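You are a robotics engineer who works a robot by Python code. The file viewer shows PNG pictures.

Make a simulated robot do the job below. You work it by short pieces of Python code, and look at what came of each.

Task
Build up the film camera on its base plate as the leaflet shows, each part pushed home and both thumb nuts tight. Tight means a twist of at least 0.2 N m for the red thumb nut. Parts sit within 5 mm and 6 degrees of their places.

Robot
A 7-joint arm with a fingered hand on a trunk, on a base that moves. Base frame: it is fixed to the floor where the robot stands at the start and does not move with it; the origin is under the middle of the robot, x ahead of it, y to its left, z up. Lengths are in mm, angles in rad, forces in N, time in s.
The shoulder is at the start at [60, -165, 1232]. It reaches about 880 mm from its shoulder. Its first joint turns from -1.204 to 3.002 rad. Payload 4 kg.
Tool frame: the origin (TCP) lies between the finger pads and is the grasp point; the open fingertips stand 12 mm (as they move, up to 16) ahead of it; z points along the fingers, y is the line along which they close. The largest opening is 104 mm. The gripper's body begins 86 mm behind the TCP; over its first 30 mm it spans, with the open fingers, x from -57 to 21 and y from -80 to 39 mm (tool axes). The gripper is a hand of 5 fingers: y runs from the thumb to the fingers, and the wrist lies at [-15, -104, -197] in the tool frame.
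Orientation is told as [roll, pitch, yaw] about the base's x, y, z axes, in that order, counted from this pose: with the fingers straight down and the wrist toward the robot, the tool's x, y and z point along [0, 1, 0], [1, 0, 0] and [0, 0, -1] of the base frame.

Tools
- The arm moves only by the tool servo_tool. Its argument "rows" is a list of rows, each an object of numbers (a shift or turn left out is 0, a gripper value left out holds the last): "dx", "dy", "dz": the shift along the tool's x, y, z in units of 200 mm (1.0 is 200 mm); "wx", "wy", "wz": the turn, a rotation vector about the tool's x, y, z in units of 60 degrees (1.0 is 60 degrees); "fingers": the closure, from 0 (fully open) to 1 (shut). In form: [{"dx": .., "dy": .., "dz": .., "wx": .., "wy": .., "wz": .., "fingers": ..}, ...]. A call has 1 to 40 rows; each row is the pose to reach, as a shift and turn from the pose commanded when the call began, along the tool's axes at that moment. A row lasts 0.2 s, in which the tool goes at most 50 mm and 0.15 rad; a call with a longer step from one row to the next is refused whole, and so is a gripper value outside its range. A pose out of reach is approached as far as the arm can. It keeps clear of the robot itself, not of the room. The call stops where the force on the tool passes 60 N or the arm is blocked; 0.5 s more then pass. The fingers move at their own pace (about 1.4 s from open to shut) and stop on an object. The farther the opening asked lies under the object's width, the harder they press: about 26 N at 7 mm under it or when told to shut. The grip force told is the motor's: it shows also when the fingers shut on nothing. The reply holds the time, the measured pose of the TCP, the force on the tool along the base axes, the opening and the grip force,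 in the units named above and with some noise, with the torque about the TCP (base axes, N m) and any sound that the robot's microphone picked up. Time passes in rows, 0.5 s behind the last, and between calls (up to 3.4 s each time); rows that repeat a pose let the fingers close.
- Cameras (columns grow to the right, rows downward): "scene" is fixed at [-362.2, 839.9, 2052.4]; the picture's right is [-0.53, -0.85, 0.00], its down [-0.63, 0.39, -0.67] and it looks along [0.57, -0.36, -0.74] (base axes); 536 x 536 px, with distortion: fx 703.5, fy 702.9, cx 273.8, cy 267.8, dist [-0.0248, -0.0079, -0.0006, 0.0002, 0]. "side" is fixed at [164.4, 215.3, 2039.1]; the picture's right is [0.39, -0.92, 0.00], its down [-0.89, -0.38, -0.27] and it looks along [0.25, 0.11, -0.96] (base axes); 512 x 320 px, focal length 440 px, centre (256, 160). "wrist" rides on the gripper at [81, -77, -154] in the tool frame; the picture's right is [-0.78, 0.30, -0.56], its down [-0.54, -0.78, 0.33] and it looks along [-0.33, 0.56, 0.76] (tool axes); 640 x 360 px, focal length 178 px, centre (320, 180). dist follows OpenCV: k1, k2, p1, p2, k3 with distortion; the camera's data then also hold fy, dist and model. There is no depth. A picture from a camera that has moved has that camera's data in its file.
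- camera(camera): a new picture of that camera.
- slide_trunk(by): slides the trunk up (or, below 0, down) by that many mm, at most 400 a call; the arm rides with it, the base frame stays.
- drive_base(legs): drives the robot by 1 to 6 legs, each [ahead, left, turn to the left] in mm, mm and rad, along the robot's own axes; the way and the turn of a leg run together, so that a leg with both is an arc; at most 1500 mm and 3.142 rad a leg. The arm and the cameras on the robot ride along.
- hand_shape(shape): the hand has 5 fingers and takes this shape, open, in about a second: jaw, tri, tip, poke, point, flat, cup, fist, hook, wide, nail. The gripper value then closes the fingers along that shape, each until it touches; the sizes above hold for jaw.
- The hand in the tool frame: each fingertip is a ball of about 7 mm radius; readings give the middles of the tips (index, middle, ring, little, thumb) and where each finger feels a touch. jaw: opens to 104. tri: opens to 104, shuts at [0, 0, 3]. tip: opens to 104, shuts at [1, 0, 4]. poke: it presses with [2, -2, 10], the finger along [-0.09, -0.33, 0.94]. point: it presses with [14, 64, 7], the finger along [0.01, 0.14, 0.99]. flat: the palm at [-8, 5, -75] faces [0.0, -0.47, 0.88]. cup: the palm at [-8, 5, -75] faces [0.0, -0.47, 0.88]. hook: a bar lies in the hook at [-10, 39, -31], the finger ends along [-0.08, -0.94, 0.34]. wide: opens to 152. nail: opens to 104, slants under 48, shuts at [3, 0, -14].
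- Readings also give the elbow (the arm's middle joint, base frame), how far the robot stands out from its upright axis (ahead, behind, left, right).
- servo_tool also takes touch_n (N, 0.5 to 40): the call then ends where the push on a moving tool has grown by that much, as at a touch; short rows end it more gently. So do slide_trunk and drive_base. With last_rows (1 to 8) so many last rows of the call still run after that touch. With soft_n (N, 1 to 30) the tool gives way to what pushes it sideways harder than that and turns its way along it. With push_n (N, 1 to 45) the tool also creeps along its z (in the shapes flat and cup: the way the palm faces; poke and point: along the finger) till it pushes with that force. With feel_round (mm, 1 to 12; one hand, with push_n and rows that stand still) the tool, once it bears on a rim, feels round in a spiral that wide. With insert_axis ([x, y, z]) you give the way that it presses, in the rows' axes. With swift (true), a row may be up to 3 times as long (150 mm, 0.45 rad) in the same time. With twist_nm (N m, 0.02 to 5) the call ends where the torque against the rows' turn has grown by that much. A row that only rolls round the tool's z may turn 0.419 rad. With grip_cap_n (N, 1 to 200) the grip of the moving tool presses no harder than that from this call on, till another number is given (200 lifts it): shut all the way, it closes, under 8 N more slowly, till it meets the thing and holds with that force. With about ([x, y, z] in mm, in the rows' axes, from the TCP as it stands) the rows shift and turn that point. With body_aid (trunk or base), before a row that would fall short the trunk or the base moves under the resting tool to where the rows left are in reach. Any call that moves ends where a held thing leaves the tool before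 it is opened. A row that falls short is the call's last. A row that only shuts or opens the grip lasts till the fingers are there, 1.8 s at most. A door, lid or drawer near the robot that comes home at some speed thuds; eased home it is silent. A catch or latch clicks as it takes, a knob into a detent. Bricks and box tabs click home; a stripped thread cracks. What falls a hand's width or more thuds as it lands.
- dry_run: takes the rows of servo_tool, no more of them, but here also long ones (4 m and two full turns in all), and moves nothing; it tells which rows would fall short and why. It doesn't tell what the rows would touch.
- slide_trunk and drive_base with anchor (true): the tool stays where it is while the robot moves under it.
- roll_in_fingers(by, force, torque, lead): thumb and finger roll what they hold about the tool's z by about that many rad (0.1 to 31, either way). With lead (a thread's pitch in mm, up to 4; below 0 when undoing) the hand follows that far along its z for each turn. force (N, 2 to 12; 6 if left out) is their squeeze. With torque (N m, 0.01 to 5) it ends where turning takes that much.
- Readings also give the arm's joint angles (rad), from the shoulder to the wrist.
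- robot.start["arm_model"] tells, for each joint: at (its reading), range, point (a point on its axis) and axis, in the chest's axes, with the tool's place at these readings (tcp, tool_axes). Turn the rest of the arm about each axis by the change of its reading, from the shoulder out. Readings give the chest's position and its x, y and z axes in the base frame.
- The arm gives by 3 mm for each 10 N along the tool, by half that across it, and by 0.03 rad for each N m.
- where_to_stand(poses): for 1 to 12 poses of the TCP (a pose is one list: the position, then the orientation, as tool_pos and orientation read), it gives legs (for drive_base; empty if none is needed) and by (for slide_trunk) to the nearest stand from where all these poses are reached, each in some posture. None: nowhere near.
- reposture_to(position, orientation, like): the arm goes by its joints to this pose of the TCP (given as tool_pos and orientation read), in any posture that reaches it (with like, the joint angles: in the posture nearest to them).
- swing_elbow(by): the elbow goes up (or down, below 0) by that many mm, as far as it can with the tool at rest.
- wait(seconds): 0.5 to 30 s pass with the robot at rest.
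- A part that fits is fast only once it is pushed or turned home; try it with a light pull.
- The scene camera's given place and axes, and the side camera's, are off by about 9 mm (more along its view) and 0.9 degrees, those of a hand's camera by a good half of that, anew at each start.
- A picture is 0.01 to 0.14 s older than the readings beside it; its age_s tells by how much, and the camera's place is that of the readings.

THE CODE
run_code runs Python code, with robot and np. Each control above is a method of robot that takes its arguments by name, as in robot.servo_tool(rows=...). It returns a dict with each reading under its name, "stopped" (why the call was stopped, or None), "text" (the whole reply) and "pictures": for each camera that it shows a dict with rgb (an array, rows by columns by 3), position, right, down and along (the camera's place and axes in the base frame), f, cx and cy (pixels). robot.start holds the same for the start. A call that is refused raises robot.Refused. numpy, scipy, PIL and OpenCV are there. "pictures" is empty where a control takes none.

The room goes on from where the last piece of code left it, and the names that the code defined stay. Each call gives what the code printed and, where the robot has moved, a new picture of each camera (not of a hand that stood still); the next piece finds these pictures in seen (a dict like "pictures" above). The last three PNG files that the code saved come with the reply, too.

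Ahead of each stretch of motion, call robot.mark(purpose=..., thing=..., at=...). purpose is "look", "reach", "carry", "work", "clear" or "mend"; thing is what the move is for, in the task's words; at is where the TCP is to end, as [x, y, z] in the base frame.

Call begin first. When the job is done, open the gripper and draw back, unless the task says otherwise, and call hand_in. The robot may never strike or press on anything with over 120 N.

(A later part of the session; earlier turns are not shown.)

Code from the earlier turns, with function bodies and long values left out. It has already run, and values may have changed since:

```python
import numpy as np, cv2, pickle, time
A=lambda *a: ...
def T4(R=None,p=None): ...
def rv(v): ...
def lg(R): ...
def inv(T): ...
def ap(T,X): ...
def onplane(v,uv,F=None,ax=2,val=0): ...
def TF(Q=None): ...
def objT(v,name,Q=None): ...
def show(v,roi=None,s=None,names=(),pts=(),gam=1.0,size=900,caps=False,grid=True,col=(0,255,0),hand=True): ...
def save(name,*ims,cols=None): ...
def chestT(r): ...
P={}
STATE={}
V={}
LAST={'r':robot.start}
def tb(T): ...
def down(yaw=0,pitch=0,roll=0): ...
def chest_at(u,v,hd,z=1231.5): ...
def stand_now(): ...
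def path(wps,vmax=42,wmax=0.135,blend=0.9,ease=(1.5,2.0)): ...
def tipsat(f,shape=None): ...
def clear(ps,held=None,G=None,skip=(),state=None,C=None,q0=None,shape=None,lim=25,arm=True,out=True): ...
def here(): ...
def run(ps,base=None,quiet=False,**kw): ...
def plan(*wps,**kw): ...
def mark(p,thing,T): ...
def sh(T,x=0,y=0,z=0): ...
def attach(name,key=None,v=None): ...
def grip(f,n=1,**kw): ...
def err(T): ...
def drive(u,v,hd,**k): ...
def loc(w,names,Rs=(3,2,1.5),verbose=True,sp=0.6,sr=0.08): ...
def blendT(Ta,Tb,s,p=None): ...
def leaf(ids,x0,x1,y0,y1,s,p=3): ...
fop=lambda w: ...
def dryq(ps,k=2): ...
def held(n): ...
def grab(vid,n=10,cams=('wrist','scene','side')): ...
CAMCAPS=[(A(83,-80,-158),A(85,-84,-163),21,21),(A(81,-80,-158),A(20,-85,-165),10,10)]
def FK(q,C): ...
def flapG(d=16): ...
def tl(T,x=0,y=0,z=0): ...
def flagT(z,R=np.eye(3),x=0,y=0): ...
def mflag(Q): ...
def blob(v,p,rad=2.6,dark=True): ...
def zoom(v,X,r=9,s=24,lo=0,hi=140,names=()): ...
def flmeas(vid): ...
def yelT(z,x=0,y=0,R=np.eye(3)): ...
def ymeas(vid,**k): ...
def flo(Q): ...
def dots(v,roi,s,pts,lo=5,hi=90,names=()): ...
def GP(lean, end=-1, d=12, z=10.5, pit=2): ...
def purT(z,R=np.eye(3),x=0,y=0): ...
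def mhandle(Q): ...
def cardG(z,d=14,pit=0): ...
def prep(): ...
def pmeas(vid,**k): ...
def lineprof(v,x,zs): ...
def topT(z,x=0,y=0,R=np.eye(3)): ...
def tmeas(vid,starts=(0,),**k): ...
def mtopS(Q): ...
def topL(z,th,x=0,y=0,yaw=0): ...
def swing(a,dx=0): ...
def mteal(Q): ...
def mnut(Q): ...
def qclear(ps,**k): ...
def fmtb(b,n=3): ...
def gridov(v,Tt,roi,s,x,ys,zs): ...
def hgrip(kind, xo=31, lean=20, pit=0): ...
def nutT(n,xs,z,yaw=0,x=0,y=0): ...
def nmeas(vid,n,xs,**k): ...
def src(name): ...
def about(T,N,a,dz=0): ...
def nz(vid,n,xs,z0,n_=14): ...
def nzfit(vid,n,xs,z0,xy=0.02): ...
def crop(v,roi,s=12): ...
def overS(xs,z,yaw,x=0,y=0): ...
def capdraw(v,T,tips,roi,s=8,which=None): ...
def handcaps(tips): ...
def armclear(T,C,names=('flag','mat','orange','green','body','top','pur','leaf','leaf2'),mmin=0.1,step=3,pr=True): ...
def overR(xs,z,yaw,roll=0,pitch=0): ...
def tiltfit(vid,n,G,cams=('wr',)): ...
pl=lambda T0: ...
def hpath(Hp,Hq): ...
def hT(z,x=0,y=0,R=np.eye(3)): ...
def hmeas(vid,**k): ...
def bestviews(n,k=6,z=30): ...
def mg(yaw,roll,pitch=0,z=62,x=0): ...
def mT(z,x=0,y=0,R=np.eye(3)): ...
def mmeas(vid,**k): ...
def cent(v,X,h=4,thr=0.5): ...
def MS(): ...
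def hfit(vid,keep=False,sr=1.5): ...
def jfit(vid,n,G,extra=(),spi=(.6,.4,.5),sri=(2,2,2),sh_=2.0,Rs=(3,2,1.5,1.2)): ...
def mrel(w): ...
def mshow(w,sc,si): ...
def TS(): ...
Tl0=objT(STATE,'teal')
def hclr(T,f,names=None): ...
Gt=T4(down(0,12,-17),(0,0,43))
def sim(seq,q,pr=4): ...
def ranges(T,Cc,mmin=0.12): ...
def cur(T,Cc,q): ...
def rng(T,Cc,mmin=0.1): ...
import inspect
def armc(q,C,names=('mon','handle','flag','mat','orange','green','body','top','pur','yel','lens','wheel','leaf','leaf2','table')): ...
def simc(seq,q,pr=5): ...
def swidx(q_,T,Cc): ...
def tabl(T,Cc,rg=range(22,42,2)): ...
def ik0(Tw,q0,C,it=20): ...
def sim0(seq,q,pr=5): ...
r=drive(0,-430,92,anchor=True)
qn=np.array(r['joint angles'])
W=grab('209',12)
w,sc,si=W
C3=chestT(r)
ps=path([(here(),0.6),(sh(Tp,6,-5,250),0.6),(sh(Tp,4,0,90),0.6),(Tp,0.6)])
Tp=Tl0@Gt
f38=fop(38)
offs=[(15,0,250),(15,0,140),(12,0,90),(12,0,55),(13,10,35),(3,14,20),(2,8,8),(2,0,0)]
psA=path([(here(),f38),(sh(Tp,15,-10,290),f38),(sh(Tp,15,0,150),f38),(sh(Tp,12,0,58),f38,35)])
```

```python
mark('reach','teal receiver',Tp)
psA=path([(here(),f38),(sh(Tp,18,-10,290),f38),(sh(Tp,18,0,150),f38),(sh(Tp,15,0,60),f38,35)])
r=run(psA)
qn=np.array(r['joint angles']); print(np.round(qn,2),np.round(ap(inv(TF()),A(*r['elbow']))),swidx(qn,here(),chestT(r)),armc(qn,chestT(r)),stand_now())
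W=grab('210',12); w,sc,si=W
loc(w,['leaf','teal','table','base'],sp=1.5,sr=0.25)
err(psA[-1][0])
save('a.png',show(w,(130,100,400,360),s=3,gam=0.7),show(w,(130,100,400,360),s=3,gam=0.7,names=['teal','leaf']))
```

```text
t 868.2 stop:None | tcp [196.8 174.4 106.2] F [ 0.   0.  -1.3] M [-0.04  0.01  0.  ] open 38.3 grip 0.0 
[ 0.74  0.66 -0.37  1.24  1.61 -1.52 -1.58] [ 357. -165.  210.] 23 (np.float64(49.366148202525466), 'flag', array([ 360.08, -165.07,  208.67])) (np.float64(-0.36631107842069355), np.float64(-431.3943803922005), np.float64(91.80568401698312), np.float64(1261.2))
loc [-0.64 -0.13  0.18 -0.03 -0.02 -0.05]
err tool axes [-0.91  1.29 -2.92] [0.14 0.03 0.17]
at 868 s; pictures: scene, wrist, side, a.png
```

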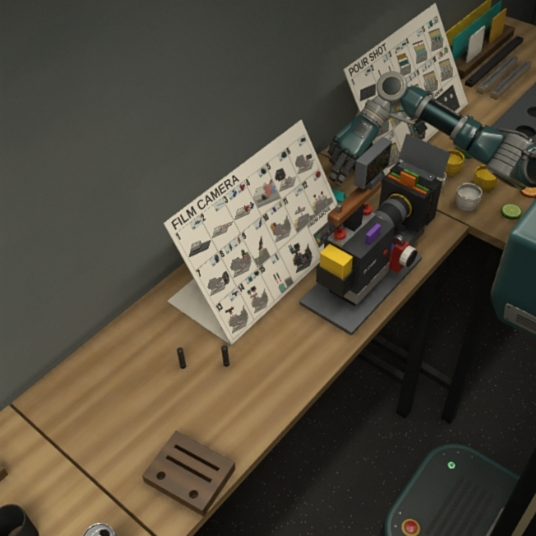

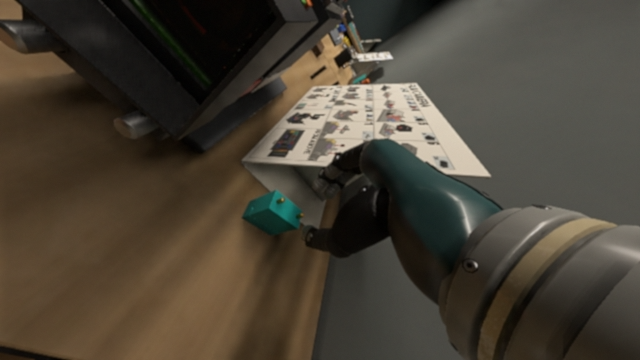

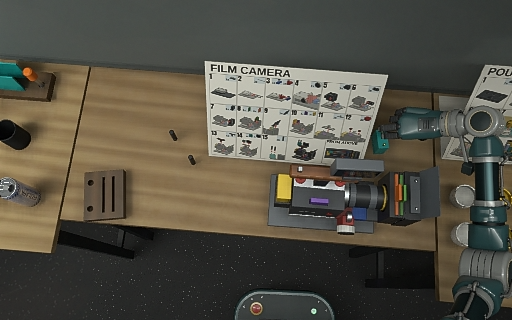

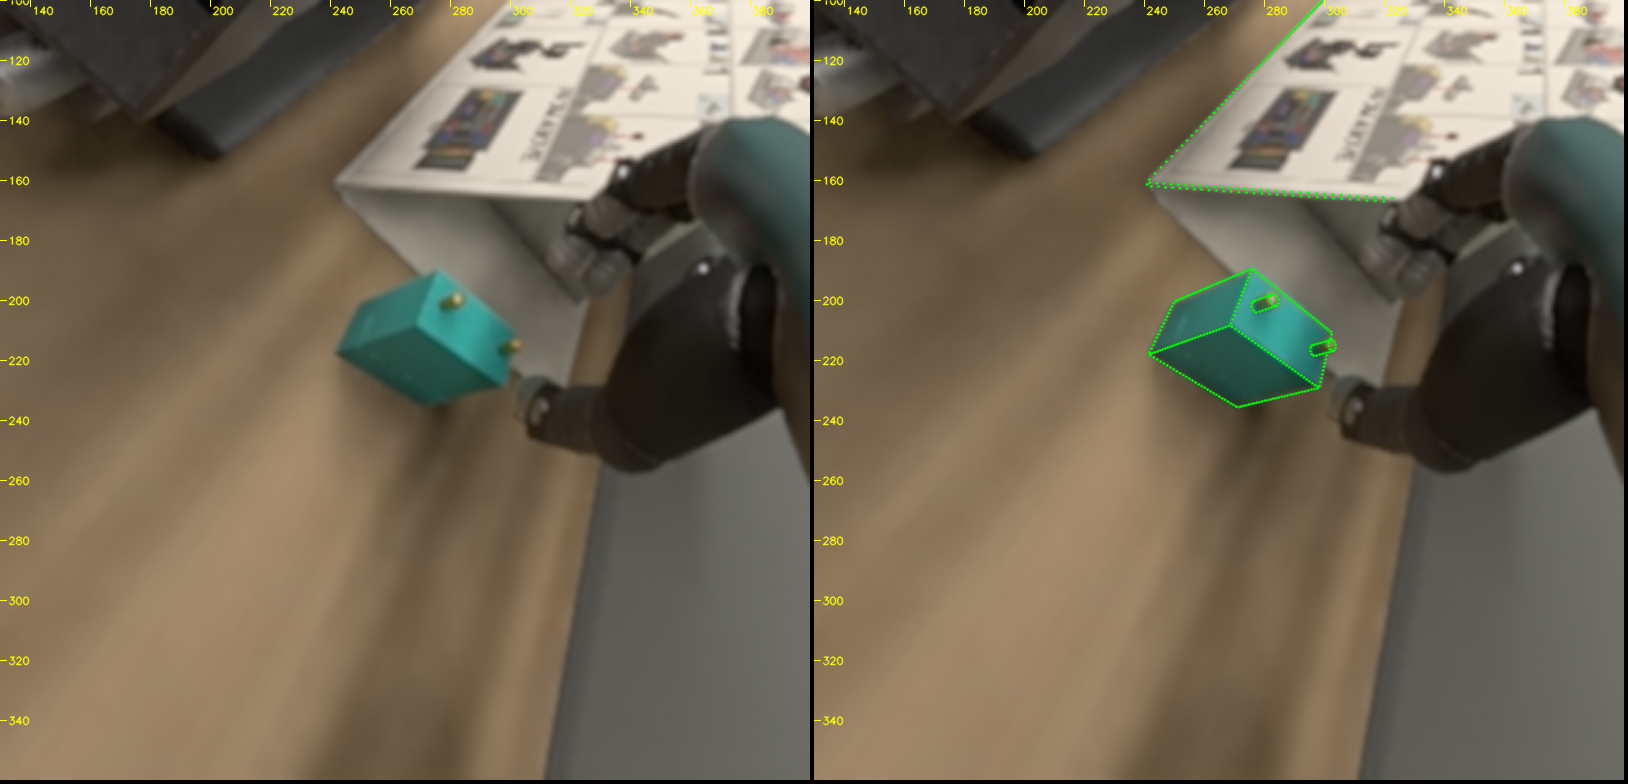

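```python
save('a.png',show(w,(232,180,312,245),s=12,gam=0.6))
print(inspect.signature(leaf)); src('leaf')
print([k for k in V if k.startswith('w2') or k.startswith('20')][:60])
```

```text
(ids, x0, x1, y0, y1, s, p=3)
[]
at 868 s; pictures: a.png
```

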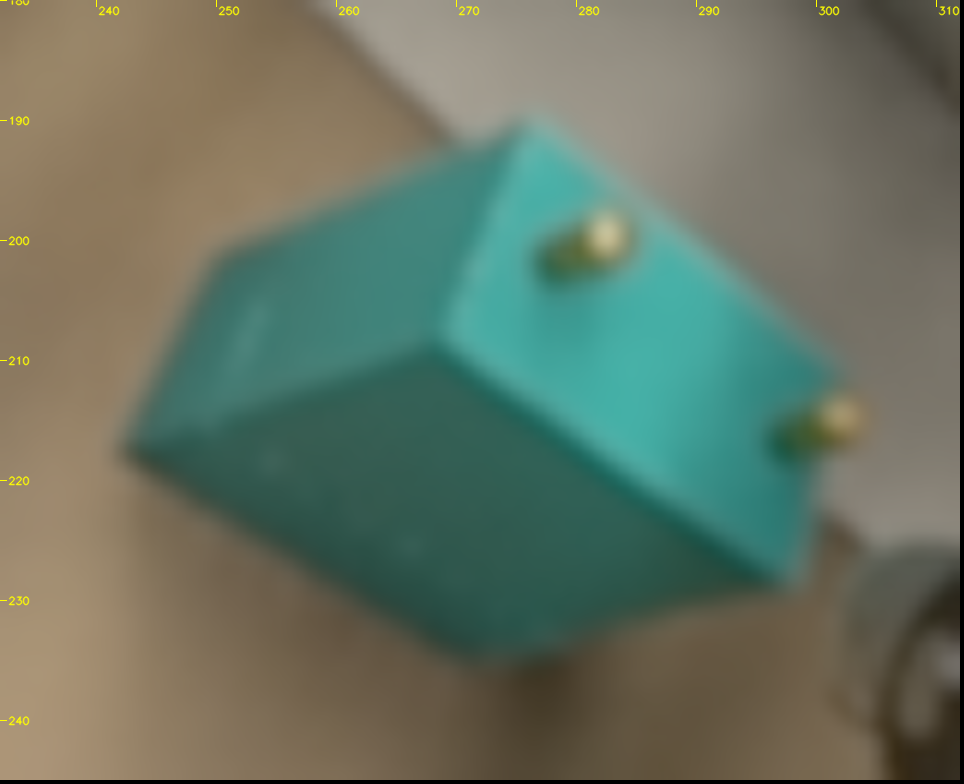

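```python
fo=fop(40)
for z in (45,35,28,20,14,8,4,0):
    best=(-9,)
    for dx in range(-3,17,1):
        for dy in (0,4,8,12,16):
            b=clear([(sh(Tp,dx,dy,z),fo)],shape='tri',arm=False,out=False,lim=30,skip=[n for n in STATE if n not in('teal','leaf')])
            sc_=min(b.get('leaf',(30,))[0]*0.7,b.get('teal',(30,))[0])-0.03*dy
            if sc_>best[0]: best=(sc_,dx,dy,round(b.get('leaf',(30,))[0],1),round(b.get('teal',(30,))[0],1))
    print(z,best)
```

```text
45 (np.float64(8.088965138475102), 16, 0, np.float64(11.6), np.float64(19.7))
35 (np.float64(9.270974508896115), 16, 16, np.float64(13.9), np.float64(10.9))
28 (np.float64(7.958817000708105), 11, 16, np.float64(12.1), np.float64(8.9))
20 (np.float64(5.252404353095866), 1, 16, np.float64(8.2), np.float64(6.3))
14 (np.float64(4.528952464232042), -2, 16, np.float64(7.4), np.float64(5.0))
8 (np.float64(4.528952464232042), -2, 16, np.float64(9.4), np.float64(5.0))
4 (np.float64(4.702736645759684), -1, 8, np.float64(7.1), np.float64(4.9))
0 (np.float64(4.702736645759684), -1, 8, np.float64(8.2), np.float64(4.9))
at 868 s; pictures: none, as the robot has not moved
```

```python
wp=[(16,6,46),(14,15,34),(8,16,26),(1,16,19),(-1.5,14,12),(-1,8,4),(0,1,0)]
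ps=plan(*[(sh(Tp,*o),fo,5) for o in wp],blend=0.5)
clear(ps,shape='tri',lim=20,arm=False)
r=run(ps,touch_n=2.0)
W=grab('211',12); w,sc,si=W
loc(w,['leaf','teal','table','base'],sp=1.0,sr=0.2)
err(ps[-1][0]); print(r['text'])
save('a.png',show(w,(230,120,400,290),s=5,gam=0.7),show(w,(230,120,400,290),s=5,gam=0.7,names=['teal','leaf']))
```

```text
clear(18): teal 5(idx@12), leaf 6(mid@17)
t 872.1 stop:None | tcp [183.9 176.6  40.4] F [-0.1  0.1 -0.3] M [ 0.01 -0.04  0.02] open 39.4 grip 0.1 
loc [-0.43  0.45 -0.26 -0.03  0.07 -0.02]
err tool axes [ 0.37 -1.31  1.83] [-0.24 -0.1  -0.17]
t: 872.1
tool_pos: [648.4, 47.5, 902.7]
orientation: [-0.302, -0.213, 2.027]
force: [0.1, 0.1, -0.3]
ft_torque: [-0.04, -0.02, 0.02]
opening: 39.4
grasp_force: 0.1
shape: tri
fingertips: [[8.2, 27.0, 3.8], [-7.3, 26.7, 3.3], [-25.0, -7.8, -55.0], [-35.6, -7.8, -61.6], [-0.4, -28.5, 3.5]]
joint angles: [0.688, 0.616, -0.412, 1.141, 1.6, -1.435, -1.707]
elbow: [370.5, -210.4, 1055.7]
joints allow a turn about the tool's z of: [5.411, -1.571]
trunk travel left (down, up): [-756.0, 154.0]
robot x, y, heading: [7.7, 35.3, 0.351]
stands out: [646.0, 240.0, 240.0, 433.0]
chest position: [14.3, 30.6, 1259.7]
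chest axes: [[0.9388, 0.3444, -0.0026], [-0.3444, 0.9388, 0.0029], [0.0035, -0.0018, 1.0]]
at 872 s; pictures: scene, wrist, side, a.png
```

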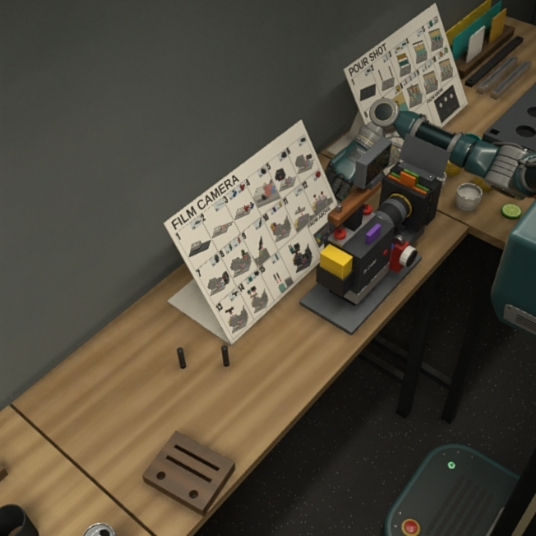

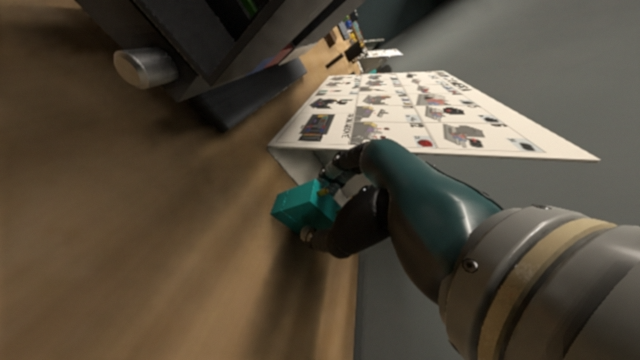

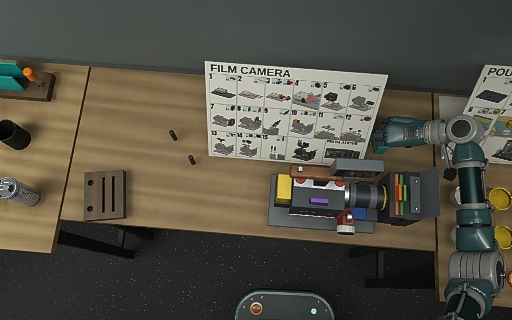

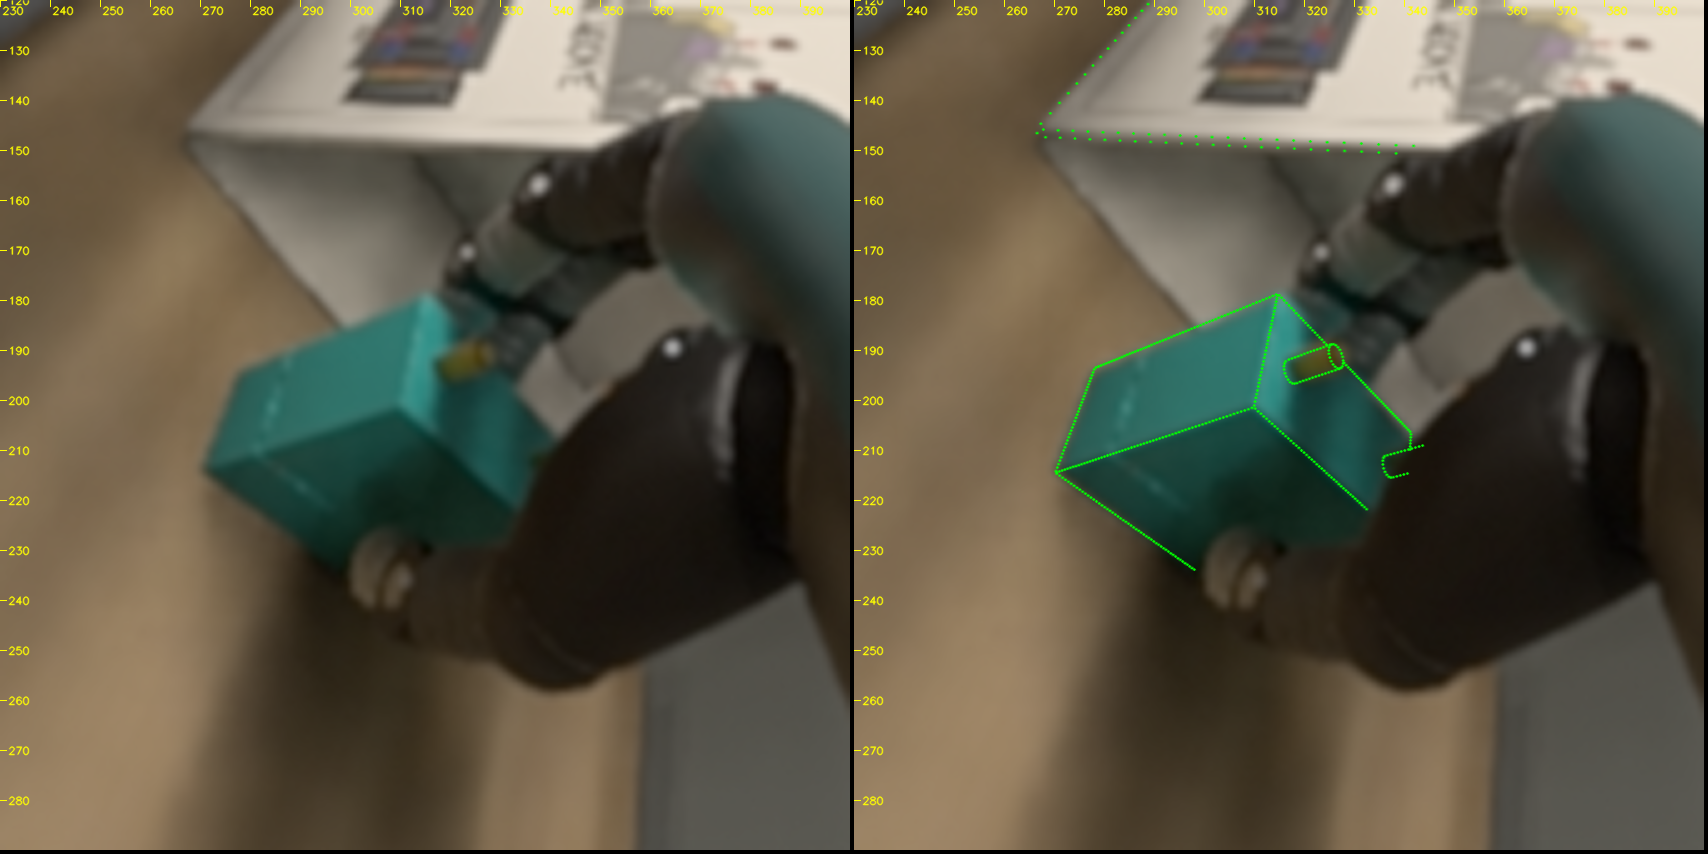

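```python
Tt=objT(STATE,'teal')
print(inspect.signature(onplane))
r=grip(1.0,2)
print(r['fingertips'],r.get('touch'))
W=grab('212',12); w,sc,si=W
loc(w,['leaf','table','base'],sp=0.6,sr=0.1)
attach('teal'); G=held('teal').copy(); print(np.round(G,2))
save('a.png',show(w,(250,150,370,260),s=7,gam=0.7),show(w,(250,150,370,260),s=7,gam=0.7,names=['teal']))
```

```text
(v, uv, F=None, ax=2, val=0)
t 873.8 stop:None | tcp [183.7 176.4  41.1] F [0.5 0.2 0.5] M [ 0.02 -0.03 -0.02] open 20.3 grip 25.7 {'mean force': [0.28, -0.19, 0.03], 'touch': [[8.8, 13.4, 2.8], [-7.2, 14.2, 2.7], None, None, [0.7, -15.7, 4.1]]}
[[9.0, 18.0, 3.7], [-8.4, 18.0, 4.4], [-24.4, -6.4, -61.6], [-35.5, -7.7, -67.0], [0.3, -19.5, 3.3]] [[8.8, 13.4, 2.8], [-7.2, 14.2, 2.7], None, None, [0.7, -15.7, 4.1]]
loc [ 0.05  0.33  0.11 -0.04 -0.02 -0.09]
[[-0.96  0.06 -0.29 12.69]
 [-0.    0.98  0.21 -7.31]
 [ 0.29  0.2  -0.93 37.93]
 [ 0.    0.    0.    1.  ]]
at 874 s; pictures: scene, wrist, side, a.png
```

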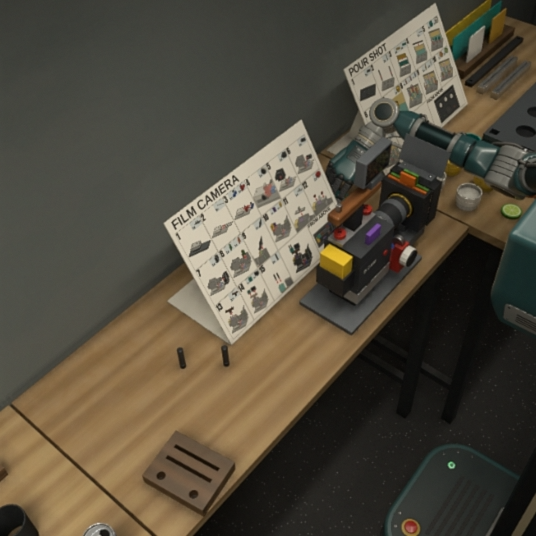

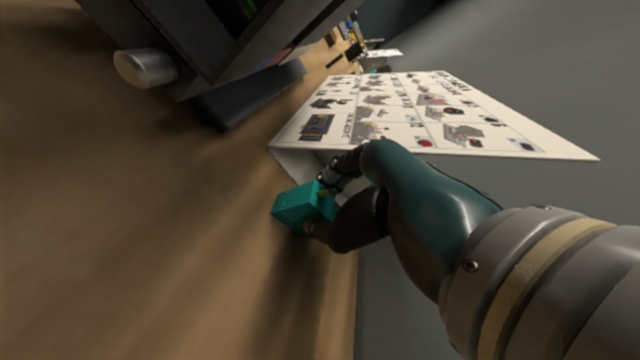

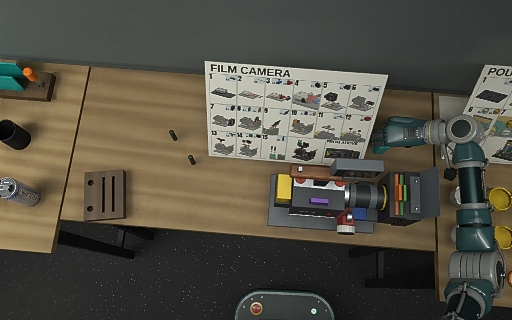

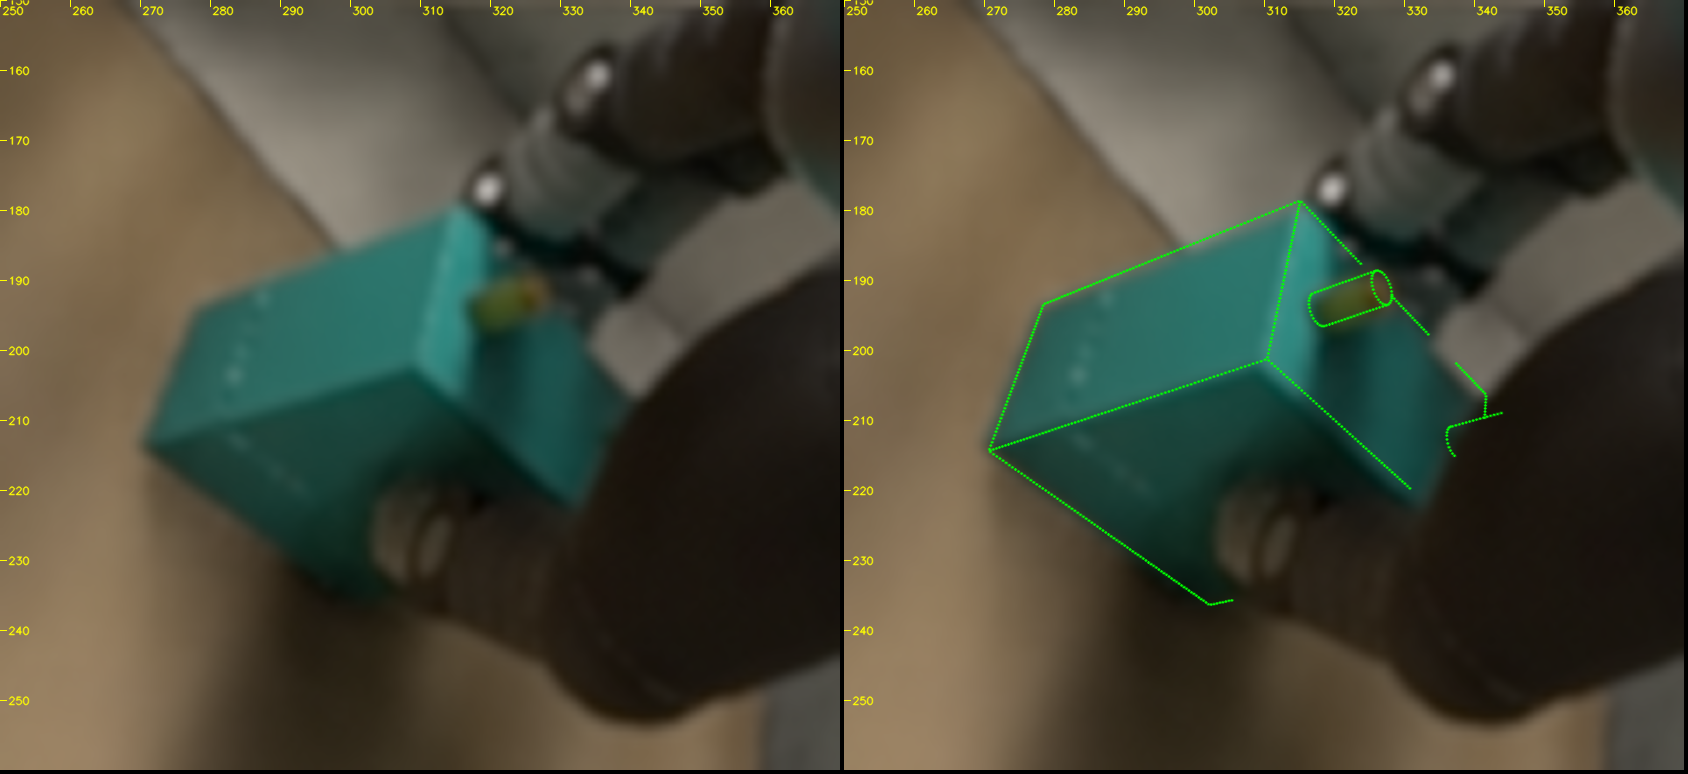

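```python
Tt=objT(STATE,'teal') if False else here()@G
for uv in ((287.5,192.8),(283.5,203.5)): print(np.round(onplane(w,uv,Tt,0,-P.get('te_l',52)/2 if False else -26),1))
print(np.round(tb(TS()),2)); print(np.round(tb(objT(STATE,'handle')),3))
Tpl=TS()@inv(G); print(np.round(tb(Tpl),2))
T0=here(); C3=chestT(LAST['r']); qn=np.array(LAST['r']['joint angles'])
Tpre=sh(Tpl,0,0,32)
Tmid=blendT(T0,Tpre,0.35,TF()[:3,:3]@A(170,135,370)+TF()[:3,3])
Tmid2=blendT(T0,Tpre,0.75,TF()[:3,:3]@A(20,70,400)+TF()[:3,3])
ps=plan((sh(T0,6,0,8),1.0,8),(sh(T0,22,0,30),1.0,18),(sh(T0,20,-10,200),1.0),(Tmid,1.0),(Tmid2,1.0),(sh(Tpre,0,5,25),1.0),(Tpre,1.0,15))
clear(ps,held='teal',G=G,shape='tri',lim=60,arm=False)
qe=sim0([(T,C3) for T,f in ps],qn,3)
qe=sim0([(sh(Tpl,0,0,z),C3) for z in (20,10,0)],qe,3); print(rng(Tpl,C3))
```

```text
[-26.    9.1  16.1]
[-26.   -4.8  15.3]
[[  1.     0.01  -0.   -54.46]
 [ -0.01   1.    -0.    15.26]
 [  0.     0.     1.   261.37]
 [  0.     0.     0.     1.  ]]
[[ -1.    -0.01  -0.     0.77]
 [  0.01  -1.    -0.    15.07]
 [ -0.    -0.     1.   185.56]
 [  0.     0.     0.     1.  ]]
[[ -0.95   0.     0.3  -53.67]
 [  0.07   0.98   0.2   13.85]
 [ -0.29   0.21  -0.93 302.  ]
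 [  0.     0.     0.     1.  ]]
clear(67): table* 3(HELD@0), leaf 13(mid@0), handle* 15(HELD@66), mon* 25(HELD@62), table 28(thumb@0), stand* 32(HELD@0), leaf* 39(HELD@0), stand 43(idx@0), handle 43(thumb@66), mon 47(mid@64), mat 56(cam@0), leaf2 58(wjoint@0), flag 58(cam@4)
   0 el [ 347. -168.  191.] idx 23 clr 50 flag [ 0.69  0.62 -0.41  1.14  1.6  -1.44 -1.71] m 0.57 e 0.000
   3 el [ 363. -166.  208.] idx 23 clr 56 flag [ 0.74  0.67 -0.39  1.2   1.63 -1.51 -1.63] m 0.50 e 0.000
   6 el [ 378. -148.  249.] idx 23 clr 72 flag [ 0.89  0.73 -0.36  1.33  1.69 -1.64 -1.4 ] m 0.37 e 0.000
   9 el [ 392. -132.  304.] idx 24 clr 104 flag [ 1.11  0.78 -0.33  1.31  1.74 -1.78 -1.23] m 0.22 e 0.000
   12 el [ 394. -118.  380.] idx 25 clr 134 flag [ 1.43  0.8  -0.36  1.12  1.73 -1.95 -1.14] m 0.05 e 0.000
   15 el [ 391. -138.  503.] idx 24 clr 210 flag [ 1.97  0.8  -0.83  0.69  1.86 -2.01 -1.23] m 0.00 e 0.000
   18 el [ 322. -166.  621.] idx 59 clr 263 flag [ 2.45  0.56 -1.94  0.05  2.56 -2.01 -1.52] m 0.00 e 0.157
   21 el [ 331. -223.  655.] idx 7 clr 280 flag [ 2.61  0.57 -0.94  0.03  1.44 -2.   -1.41] m 0.00 e 0.275
   24 el [ 330. -261.  674.] idx 40 clr 285 flag [ 2.75  0.57 -0.87  0.03  1.26 -1.86 -1.36] m 0.00 e 0.521
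   27 el [ 326. -289.  686.] idx 16 clr 285 flag [ 2.85  0.54 -0.78  0.03  1.08 -1.67 -1.35] m 0.00 e 0.789
   30 el [ 319. -308.  694.] idx 44 clr 285 flag [ 2.91  0.51 -0.67  0.03  0.89 -1.47 -1.35] m 0.00 e 1.069
   33 el [ 306. -310.  701.] idx 14 clr 285 flag [ 2.91  0.47 -0.55  0.03  0.7  -1.25 -1.31] m 0.00 e 1.282
   36 el [ 274. -283.  707.] idx 9 clr 285 flag [ 2.83  0.36 -0.46  0.03  0.46 -1.05 -1.05] m 0.00 e 1.263
   39 el [ 255. -267.  709.] idx 59 clr 285 flag [ 2.78  0.3  -0.32  0.03  0.23 -1.03 -0.83] m 0.00 e 1.097
   42 el [ 248. -262.  709.] idx 59 clr 285 flag [ 2.76  0.26 -0.07  0.03 -0.01 -1.22 -0.72] m 0.00 e 0.781
   45 el [ 236. -252.  709.] idx 52 clr 285 flag [ 2.73  0.21  0.23  0.03 -0.3  -1.43 -0.61] m 0.00 e 0.493
   48 el [ 218. -235.  706.] idx 28 clr 285 flag [ 2.69  0.14  0.55  0.03 -0.63 -1.62 -0.51] m 0.00 e 0.213
   51 el [ 136. -147.  655.] idx 36 clr 261 mon [ 2.38 -0.09  0.53  0.62 -0.71 -1.98 -0.59] m 0.03 e 0.000
   54 el [ 33. -97. 558.] idx 35 clr 176 mon [ 2.05 -0.4   0.61  1.35 -1.09 -2.01 -0.83] m 0.00 e 0.248
   57 el [ 26. -60. 443.] idx 30 clr 57 mon [ 1.65 -0.4   0.24  1.76 -1.1  -2.01 -0.81] m 0.00 e 0.603
   60 el [ 18. -70. 317.] idx 28 clr 12 mon [ 1.25 -0.4  -0.15  1.99 -1.1  -2.01 -0.63] m 0.00 e 0.585
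   63 el [  14. -130.  205.] idx 28 clr 24 body [ 0.85 -0.4  -0.5   2.06 -1.03 -2.01 -0.29] m 0.00 e 0.363
   66 el [  13. -162.  171.] idx 28 clr 52 body [ 0.7  -0.4  -0.6   2.09 -1.01 -2.01 -0.18] m 0.00 e 0.262
 worst (5, 'mon', 59)
   0 el [  13. -172.  162.] idx 29 clr 54 wheel [ 0.66 -0.4  -0.62  2.1  -1.   -2.01 -0.15] m 0.00 e 0.225
   2 el [  13. -187.  150.] idx 29 clr 61 wheel [ 0.59 -0.4  -0.65  2.11 -0.98 -2.01 -0.1 ] m 0.00 e 0.166
 worst (54, 'wheel', 0)
.12234444321................................................
at 874 s; pictures: none, as the robot has not moved
```

```python
Tpre=sh(Tpl,0,0,32)
for zz in (1260,1340,1400):
    for vv in (-430,-490,-550):
        for uu in (0,-150,-300,-400):
            print(zz,vv,'%5d'%uu,rng(Tpre,chest_at(uu,vv,92,zz)))
```

```text
1260 -430     0 ..1233444321................................................
1260 -430  -150 .....111111111..............................................
1260 -430  -300 ............................................................
1260 -430  -400 ........1111111111111111................................1...
1260 -490     0 .1122345543211..............................................
1260 -490  -150 ......1123333321............................................
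1260 -490  -300 ........1222222222211.......................................
1260 -490  -400 .......123333333333333211..............................11...
1260 -550     0 ...1223455433211............................................
1260 -550  -150 .......12345443221..........................................
1260 -550  -300 ........123344444432211...........1.........................
1260 -550  -400 .......12334554555554332211........1111...............11....
1340 -430     0 .112333333221...............................................
1340 -430  -150 ............................................................
1340 -430  -300 ............................................................
1340 -430  -400 ......111111111111111111111...........................111...
1340 -490     0 ..112234443321..............................................
1340 -490  -150 .......1222222211...........................................
1340 -490  -300 .......11111111111111111.........11.........................
1340 -490  -400 ......1222222222222222222211111..11111................11....
1340 -550     0 ....1223455432211...........................................
1340 -550  -150 .......1223444332211.........111............................
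1340 -550  -300 .......1123333333333332211111111221.........................
1340 -550  -400 ......12334443444444444433222222222211................1.....
1400 -430     0 ...1223333321...............................................
1400 -430  -150 ............................................................
1400 -430  -300 ............................................................
1400 -430  -400 .....1111111111111111111111111111..11................111....
1400 -490     0 ...112233443221.............................................
1400 -490  -150 ........12222222111.........1...............................
1400 -490  -300 .......111111111111111111111111.............................
1400 -490  -400 .....12222222222222222222222222222211................11.....
1400 -550     0 .....12234543322111.......1111..............................
1400 -550  -150 ........1234444332221111111122..............................
1400 -550  -300 .......1222134444444443333333332111.........................
1400 -550  -400 .....11234442344444444444444433333221................1......
at 874 s; pictures: none, as the robot has not moved
```

```python
def tposes(yaw,pitch,roll,p): return TF()@T4(down(yaw,pitch,roll),p)
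def trial(Tc,stand,zz=1260,pr=True):
    ps1=plan((sh(T0,6,0,8),1.0,8),(sh(T0,22,0,30),1.0,18),(sh(T0,20,-8,150),1.0),(Tc,1.0))
    q1=sim0([(T,C3) for T,f in ps1],qn,6)
    q2=sim0([(Tc,chest_at(stand[0]*s,-431+(stand[1]+431)*s,92,zz)) for s in np.linspace(0,1,21)],q1,10)
    C4=chest_at(*stand,92,zz)
    ps2=path([(Tc,1),(blendT(Tc,Tpre,0.8,sh(Tpre,0,55,35)[:3,3]),1),(Tpre,1,15),(Tpl,1,15)])
    q3=sim0([(T,C4) for T,f in ps2],q2,4)
    clear(ps1+ps2[:-4],held='teal',G=G,shape='tri',lim=50,arm=False)
for Tc in (tposes(20,22,-17,(165,130,370)),tposes(0,15,-17,(165,130,370))):
    print('---'); trial(Tc,(-390,-545))
```

```text
---
   0 el [ 347. -168.  191.] idx 23 clr 50 flag [ 0.69  0.62 -0.41  1.14  1.6  -1.44 -1.71] m 0.57 e 0.000
   6 el [ 382. -164.  233.] idx 23 clr 70 flag [ 0.81  0.74 -0.34  1.4   1.66 -1.54 -1.35] m 0.47 e 0.000
   12 el [ 418. -197.  248.] idx 22 clr 89 flag [ 0.75  0.89 -0.28  2.    1.16 -1.26 -0.26] m 0.52 e 0.000
   17 el [ 384. -137.  278.] idx 22 clr 76 flag [ 1.02  0.76 -0.45  2.17  0.68 -1.67  0.37] m 0.34 e 0.000
 worst (50, 'flag', 0)
   0 el [ 385. -137.  279.] idx 22 clr 77 flag [ 1.01  0.77 -0.44  2.18  0.68 -1.67  0.38] m 0.34 e 0.000
   10 el [ 253. -270.  293.] idx 22 clr 121 flag [ 0.83  1.03 -0.17  1.76  0.99 -1.3  -0.09] m 0.71 e 0.000
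   20 el [  46. -283.  346.] idx 25 clr 124 mon [ 1.2   0.98 -0.21  0.92  1.14 -1.21 -0.8 ] m 0.80 e 0.000
 worst (77, 'flag', 0)
   0 el [  43. -277.  358.] idx 25 clr 132 mon [ 1.27  0.96 -0.24  0.87  1.12 -1.23 -0.82] m 0.78 e 0.000
   4 el [ -12. -258.  539.] idx 53 clr 255 mon [ 2.08  0.74 -0.41  0.12  0.72 -1.27 -1.09] m 0.08 e 0.185
   8 el [ -27. -285.  591.] idx 59 clr 321 mon [ 2.3   0.68 -0.38  0.12  0.4  -1.36 -1.09] m 0.08 e 0.541
   12 el [ -40. -309.  624.] idx 48 clr 362 mon [ 2.44  0.62 -0.33  0.12  0.16 -1.38 -1.13] m 0.08 e 0.867
   16 el [ -51. -327.  645.] idx 1 clr 389 mon [ 2.54  0.58 -0.27  0.12 -0.   -1.35 -1.19] m 0.08 e 1.275
   20 el [ -59. -340.  658.] idx 18 clr 405 mon [ 2.6   0.55 -0.2   0.12 -0.12 -1.3  -1.25] m 0.08 e 1.822
   24 el [ -61. -343.  661.] idx 57 clr 408 mon [ 2.61  0.53 -0.09  0.12 -0.18 -1.24 -1.28] m 0.08 e 1.906
   28 el [ -57. -333.  653.] idx 0 clr 398 mon [ 2.57  0.54  0.04  0.12 -0.21 -1.22 -1.25] m 0.08 e 1.729
   32 el [ -53. -323.  644.] idx 8 clr 386 mon [ 2.52  0.55  0.15  0.12 -0.22 -1.24 -1.18] m 0.08 e 1.604
   36 el [ -50. -315.  637.] idx 3 clr 376 mon [ 2.49  0.55  0.22  0.12 -0.23 -1.26 -1.1 ] m 0.08 e 1.467
   40 el [ -49. -310.  632.] idx 48 clr 369 mon [ 2.46  0.56  0.25  0.12 -0.24 -1.29 -1.04] m 0.08 e 1.305
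   44 el [ -50. -305.  629.] idx 2 clr 364 mon [ 2.44  0.55  0.26  0.12 -0.26 -1.32 -0.98] m 0.08 e 1.126
   48 el [ -51. -300.  627.] idx 27 clr 359 mon [ 2.42  0.55  0.27  0.12 -0.28 -1.34 -0.94] m 0.08 e 0.940
   52 el [ -53. -295.  624.] idx 40 clr 354 mon [ 2.4   0.54  0.27  0.12 -0.3  -1.36 -0.89] m 0.08 e 0.755
   56 el [ -56. -289.  621.] idx 12 clr 348 mon [ 2.38  0.54  0.26  0.12 -0.32 -1.37 -0.84] m 0.08 e 0.572
   60 el [ -59. -282.  617.] idx 4 clr 341 mon [ 2.35  0.53  0.26  0.12 -0.34 -1.39 -0.79] m 0.08 e 0.395
   64 el [ -62. -274.  612.] idx 49 clr 332 mon [ 2.32  0.52  0.26  0.12 -0.36 -1.4  -0.74] m 0.08 e 0.225
   68 el [ -66. -265.  607.] idx 43 clr 323 mon [ 2.29  0.5   0.26  0.12 -0.39 -1.4  -0.69] m 0.08 e 0.059
   72 el [ -68. -284.  626.] idx 5 clr 350 mon [ 2.38  0.51  0.04  0.03 -0.23 -1.36 -0.62] m 0.00 e 0.338
   76 el [-113. -288.  654.] idx 59 clr 382 mon [ 2.45  0.39 -0.54  0.03  0.32 -1.37 -0.65] m 0.00 e 0.932
   80 el [-204. -277.  669.] idx 55 clr 413 mon [ 2.46  0.13 -0.91  0.03  0.69 -1.46 -0.7 ] m 0.00 e 1.360
   84 el [-384. -288.  631.] idx 51 clr 449 body [ 2.41 -0.4  -1.22  0.03  0.9  -1.65 -0.67] m 0.00 e 2.165
   88 el [-388. -211.  530.] idx 47 clr 396 handle [ 2.02 -0.4  -1.53  0.03  1.21 -1.66 -0.75] m 0.00 e 2.000
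   92 el [-388. -198.  499.] idx 46 clr 378 handle [ 1.91 -0.4  -1.55  0.03  1.25 -1.64 -0.72] m 0.00 e 1.874
   96 el [-388. -191.  474.] idx 46 clr 353 leaf [ 1.82 -0.4  -1.55  0.03  1.28 -1.61 -0.73] m 0.00 e 1.876
 worst (132, 'mon', 0)
clear(111): table* 3(HELD@0), mon* 11(HELD@107), leaf 13(mid@0), handle* 25(HELD@110), table 28(thumb@0), stand* 32(HELD@0), leaf* 39(HELD@0), mon 39(mid@109), stand 43(idx@0)
---
   0 el [ 347. -168.  191.] idx 23 clr 50 flag [ 0.69  0.62 -0.41  1.14  1.6  -1.44 -1.71] m 0.57 e 0.000
   6 el [ 381. -163.  233.] idx 23 clr 69 flag [ 0.81  0.74 -0.35  1.38  1.66 -1.55 -1.37] m 0.46 e 0.000
   12 el [ 414. -192.  248.] idx 22 clr 81 flag [ 0.76  0.87 -0.33  1.94  1.17 -1.3  -0.32] m 0.58 e 0.000
   18 el [ 357. -108.  293.] idx 22 clr 56 flag [ 1.12  0.67 -0.58  2.09  0.55 -1.91  0.49] m 0.10 e 0.000
   20 el [351. -95. 318.] idx 21 clr 64 flag [ 1.23  0.65 -0.69  2.06  0.53 -2.01  0.62] m 0.00 e 0.000
 worst (50, 'flag', 0)
   0 el [352. -95. 318.] idx 21 clr 65 flag [ 1.22  0.66 -0.68  2.07  0.53 -2.01  0.62] m 0.00 e 0.000
   10 el [ 184. -195.  267.] idx 25 clr 82 mon [ 0.96  0.72 -0.12  1.76  0.47 -1.72  0.02] m 0.28 e 0.000
   20 el [  14. -250.  332.] idx 27 clr 109 mon [ 1.2   0.83 -0.09  1.04  0.57 -1.34 -0.44] m 0.66 e 0.000
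 worst (4, 'flag', 3)
   0 el [  13. -245.  345.] idx 27 clr 117 mon [ 1.26  0.82 -0.11  0.99  0.57 -1.35 -0.46] m 0.66 e 0.000
   4 el [ -20. -234.  509.] idx 5 clr 226 mon [ 1.93  0.7  -0.27  0.37  0.34 -1.32 -0.73] m 0.34 e 0.136
   8 el [ -30. -255.  559.] idx 13 clr 278 mon [ 2.14  0.66 -0.26  0.37  0.16 -1.47 -0.86] m 0.34 e 0.530
   12 el [ -38. -276.  594.] idx 3 clr 318 mon [ 2.28  0.63 -0.25  0.37  0.03 -1.54 -0.99] m 0.34 e 0.880
   16 el [ -46. -294.  618.] idx 45 clr 348 mon [ 2.39  0.6  -0.23  0.37 -0.07 -1.57 -1.1 ] m 0.34 e 1.338
   20 el [ -53. -308.  635.] idx 0 clr 370 mon [ 2.46  0.57 -0.21  0.37 -0.13 -1.57 -1.21] m 0.34 e 1.919
   24 el [ -59. -314.  642.] idx 5 clr 380 mon [ 2.49  0.55 -0.18  0.37 -0.17 -1.55 -1.27] m 0.34 e 2.008
   28 el [ -60. -308.  639.] idx 0 clr 374 mon [ 2.47  0.54 -0.12  0.37 -0.17 -1.54 -1.26] m 0.34 e 1.781
   32 el [ -61. -300.  634.] idx 1 clr 365 mon [ 2.44  0.54 -0.06  0.37 -0.17 -1.54 -1.22] m 0.34 e 1.600
   36 el [ -61. -293.  628.] idx 6 clr 356 mon [ 2.4   0.53 -0.02  0.37 -0.16 -1.55 -1.16] m 0.34 e 1.429
   40 el [ -61. -287.  623.] idx 10 clr 349 mon [ 2.38  0.53 -0.    0.37 -0.15 -1.57 -1.1 ] m 0.34 e 1.252
   44 el [ -61. -282.  618.] idx 47 clr 341 mon [ 2.35  0.53  0.01  0.37 -0.14 -1.58 -1.04] m 0.34 e 1.068
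   48 el [ -61. -276.  613.] idx 11 clr 334 mon [ 2.33  0.53  0.01  0.37 -0.14 -1.58 -0.98] m 0.34 e 0.883
   52 el [ -62. -270.  608.] idx 3 clr 326 mon [ 2.3   0.53  0.01  0.37 -0.13 -1.59 -0.92] m 0.34 e 0.700
   56 el [ -63. -263.  601.] idx 13 clr 317 mon [ 2.27  0.53  0.01  0.37 -0.12 -1.58 -0.86] m 0.34 e 0.522
   60 el [ -64. -255.  594.] idx 3 clr 307 mon [ 2.23  0.53  0.01  0.37 -0.12 -1.58 -0.79] m 0.34 e 0.352
   64 el [ -66. -247.  585.] idx 5 clr 295 mon [ 2.19  0.52  0.02  0.37 -0.11 -1.56 -0.73] m 0.34 e 0.191
   68 el [ -68. -237.  575.] idx 59 clr 283 mon [ 2.14  0.51  0.02  0.37 -0.11 -1.54 -0.67] m 0.34 e 0.040
   72 el [ -71. -196.  499.] idx 33 clr 205 mon [ 1.85  0.5   0.09  0.81 -0.05 -1.73 -0.64] m 0.27 e 0.000
   76 el [ -78. -176.  426.] idx 32 clr 155 mon [ 1.6   0.48  0.17  1.18 -0.01 -1.87 -0.6 ] m 0.13 e 0.000
   80 el [ -89. -171.  364.] idx 32 clr 140 mon [ 1.4   0.44  0.22  1.44  0.01 -1.95 -0.56] m 0.05 e 0.000
   84 el [-104. -176.  308.] idx 31 clr 126 handle [ 1.22  0.39  0.26  1.65  0.01 -2.   -0.53] m 0.01 e 0.000
   88 el [-122. -190.  255.] idx 31 clr 111 body [ 1.05  0.33  0.28  1.83  0.01 -2.01 -0.49] m 0.00 e 0.000
   92 el [-143. -212.  206.] idx 31 clr 124 body [ 0.89  0.26  0.29  1.98 -0.01 -1.99 -0.46] m 0.02 e 0.000
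   96 el [-154. -237.  171.] idx 31 clr 138 body [ 0.76  0.22  0.31  2.04 -0.01 -1.91 -0.44] m 0.09 e 0.000
 worst (111, 'body', 88)
clear(114): table* 2(HELD@0), mon* 11(HELD@110), leaf 13(mid@0), handle* 25(HELD@113), table 28(thumb@0), stand* 32(HELD@0), leaf* 39(HELD@0), mon 39(mid@112), stand 43(idx@0)
at 874 s; pictures: none, as the robot has not moved
```

```python
def bl(Ta,Tb,s,p):
    R=Ta[:3,:3]@rv(s*lg(inv(Ta)@Tb)); return T4(R,ap(TF(),A(*p)))
print(np.round(tb(bl(T0,Tpre,0,(1,2,3))),2)[:3], np.allclose(bl(T0,Tpre,1,(1,2,3))[:3,:3],Tpre[:3,:3]))
def trial(Tc,stand,zz=1260,pr=True):
    ps1=plan((sh(T0,6,0,8),1.0,8),(sh(T0,22,0,30),1.0,18),(sh(T0,20,-8,150),1.0),(Tc,1.0))
    q1=sim0([(T,C3) for T,f in ps1],qn,60)
    q2=sim0([(Tc,chest_at(stand[0]*s,-431+(stand[1]+431)*s,92,zz)) for s in np.linspace(0,1,21)],q1,20)
    C4=chest_at(*stand,92,zz)
    ps2=path([(Tc,1),(bl(Tc,Tpre,0.8,(-48,75,360)),1),(Tpre,1,15),(Tpl,1,15)])
    q3=sim0([(T,C4) for T,f in ps2],q2,4)
    clear(ps1+ps2[:-4],held='teal',G=G,shape='tri',lim=50,arm=False)
for Tc,st in ((tposes(25,25,-17,(165,130,370)),(-390,-545)),(tposes(35,25,-17,(165,130,350)),(-390,-545))):
    print('---'); trial(Tc,st)
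```

```text
[[ 0.07 -0.97 -0.24  1.  ]
 [-0.96 -0.13  0.27  2.  ]
 [-0.29  0.21 -0.93  3.  ]] True
---
   0 el [ 347. -168.  191.] idx 23 clr 50 flag [ 0.69  0.62 -0.41  1.14  1.6  -1.44 -1.71] m 0.57 e 0.000
   16 el [ 395. -153.  268.] idx 22 clr 83 flag [ 0.94  0.8  -0.38  2.19  0.73 -1.55  0.32] m 0.32 e 0.000
 worst (50, 'flag', 0)
   0 el [ 395. -154.  269.] idx 22 clr 84 flag [ 0.93  0.8  -0.37  2.19  0.74 -1.55  0.32] m 0.32 e 0.000
   20 el [  46. -283.  347.] idx 25 clr 125 mon [ 1.21  0.98 -0.18  0.86  1.25 -1.22 -0.94] m 0.79 e 0.000
 worst (84, 'flag', 0)
   0 el [  49. -291.  337.] idx 25 clr 124 mon [ 1.14  0.99 -0.18  0.96  1.23 -1.21 -0.84] m 0.80 e 0.000
   4 el [  54. -309.  309.] idx 22 clr 133 mon [ 0.96  1.02 -0.31  1.67  0.85 -1.38  0.03] m 0.62 e 0.000
   8 el [  52. -311.  303.] idx 21 clr 159 mon [ 0.94  1.02 -0.37  1.92  0.73 -1.61  0.31] m 0.39 e 0.000
   12 el [  65. -340.  293.] idx 21 clr 162 mon [ 0.78  1.08 -0.33  2.03  0.71 -1.59  0.42] m 0.42 e 0.000
   13 el [  65. -342.  292.] idx 20 clr 161 mon [ 0.77  1.08 -0.33  2.04  0.71 -1.58  0.42] m 0.43 e 0.000
 worst (123, 'mon', 1)
clear(27): table* 3(HELD@0), leaf 13(mid@0), handle* 18(HELD@26), table 28(thumb@0), mon 32(thumb@21), stand* 32(HELD@0), mon* 36(HELD@25), leaf* 39(HELD@0), stand 43(idx@0), handle 44(thumb@26)
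---
   0 el [ 347. -168.  191.] idx 23 clr 50 flag [ 0.69  0.62 -0.41  1.14  1.6  -1.44 -1.71] m 0.57 e 0.000
   15 el [ 410. -180.  255.] idx 22 clr 90 flag [ 0.82  0.85 -0.3   2.16  0.9  -1.37  0.15] m 0.35 e 0.000
 worst (50, 'flag', 0)
   0 el [ 411. -181.  256.] idx 22 clr 91 flag [ 0.81  0.86 -0.29  2.17  0.9  -1.37  0.15] m 0.35 e 0.000
   20 el [  38. -269.  367.] idx 26 clr 120 mon [ 1.33  0.94 -0.21  0.61  1.36 -1.31 -1.23] m 0.58 e 0.000
 worst (91, 'flag', 0)
   0 el [  44. -280.  348.] idx 25 clr 117 mon [ 1.22  0.97 -0.19  0.78  1.36 -1.29 -1.1 ] m 0.72 e 0.000
   4 el [  59. -318.  312.] idx 22 clr 131 mon [ 0.95  1.05 -0.32  1.65  0.93 -1.33 -0.03] m 0.68 e 0.000
   8 el [  57. -315.  309.] idx 21 clr 161 mon [ 0.95  1.04 -0.39  1.92  0.76 -1.59  0.32] m 0.42 e 0.000
   12 el [  69. -343.  301.] idx 20 clr 163 mon [ 0.8   1.1  -0.37  2.03  0.73 -1.57  0.44] m 0.44 e 0.000
   13 el [  69. -345.  300.] idx 20 clr 162 mon [ 0.79  1.11 -0.37  2.04  0.72 -1.56  0.44] m 0.44 e 0.000
 worst (114, 'mon', 1)
clear(26): table* 3(HELD@0), leaf 13(mid@0), handle* 18(HELD@25), mon 28(thumb@20), table 28(thumb@0), stand* 32(HELD@0), mon* 36(HELD@24), leaf* 39(HELD@0), stand 43(idx@0), handle 44(thumb@25)
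at 874 s; pictures: none, as the robot has not moved
```

```python
mark('carry','teal receiver',Tpl)
Tc=tposes(25,25,-17,(165,130,370))
ps1=plan((sh(T0,6,0,8),1.0,8),(sh(T0,22,0,30),1.0,18),(sh(T0,20,-8,150),1.0),(Tc,1.0))
r=run(ps1)
qn=np.array(r['joint angles']); print(np.round(qn,2),swidx(qn,here(),chestT(r)),armc(qn,chestT(r)),r.get('touch'))
u0,v0,h0,z0=stand_now(); Tm=here()
qe=sim0([(Tm,chest_at(u0+(-390-u0)*s,v0+(-545-v0)*s,92,z0)) for s in np.linspace(0,1,21)],qn,10)
```

```text
t 877.7 stop:None | tcp [165.2 128.6 370.4] F [-0.5 -0.3 -0.5] M [0.04 0.03 0.01] open 20.0 grip 25.4 {'touch': [[9.0, 13.4, 3.2], [-8.5, 14.7, 2.7], None, None, [0.0, -14.7, 2.2]]}
[ 0.94  0.79 -0.36  2.2   0.74 -1.56  0.3 ] 22 (np.float64(82.7732983808285), 'flag', array([ 393.25, -153.38,  266.27])) [[9.0, 13.4, 3.2], [-8.5, 14.7, 2.7], None, None, [0.0, -14.7, 2.2]]
   0 el [ 393. -153.  267.] idx 22 clr 82 flag [ 0.93  0.79 -0.36  2.19  0.74 -1.56  0.31] m 0.32 e 0.000
   10 el [ 254. -279.  284.] idx 23 clr 120 flag [ 0.76  1.03 -0.08  1.75  1.09 -1.23 -0.2 ] m 0.76 e 0.000
   20 el [  45. -283.  346.] idx 26 clr 126 mon [ 1.21  0.97 -0.17  0.86  1.24 -1.23 -0.94] m 0.78 e 0.000
 worst (82, 'flag', 0)
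at 878 s; pictures: scene, wrist, side
```

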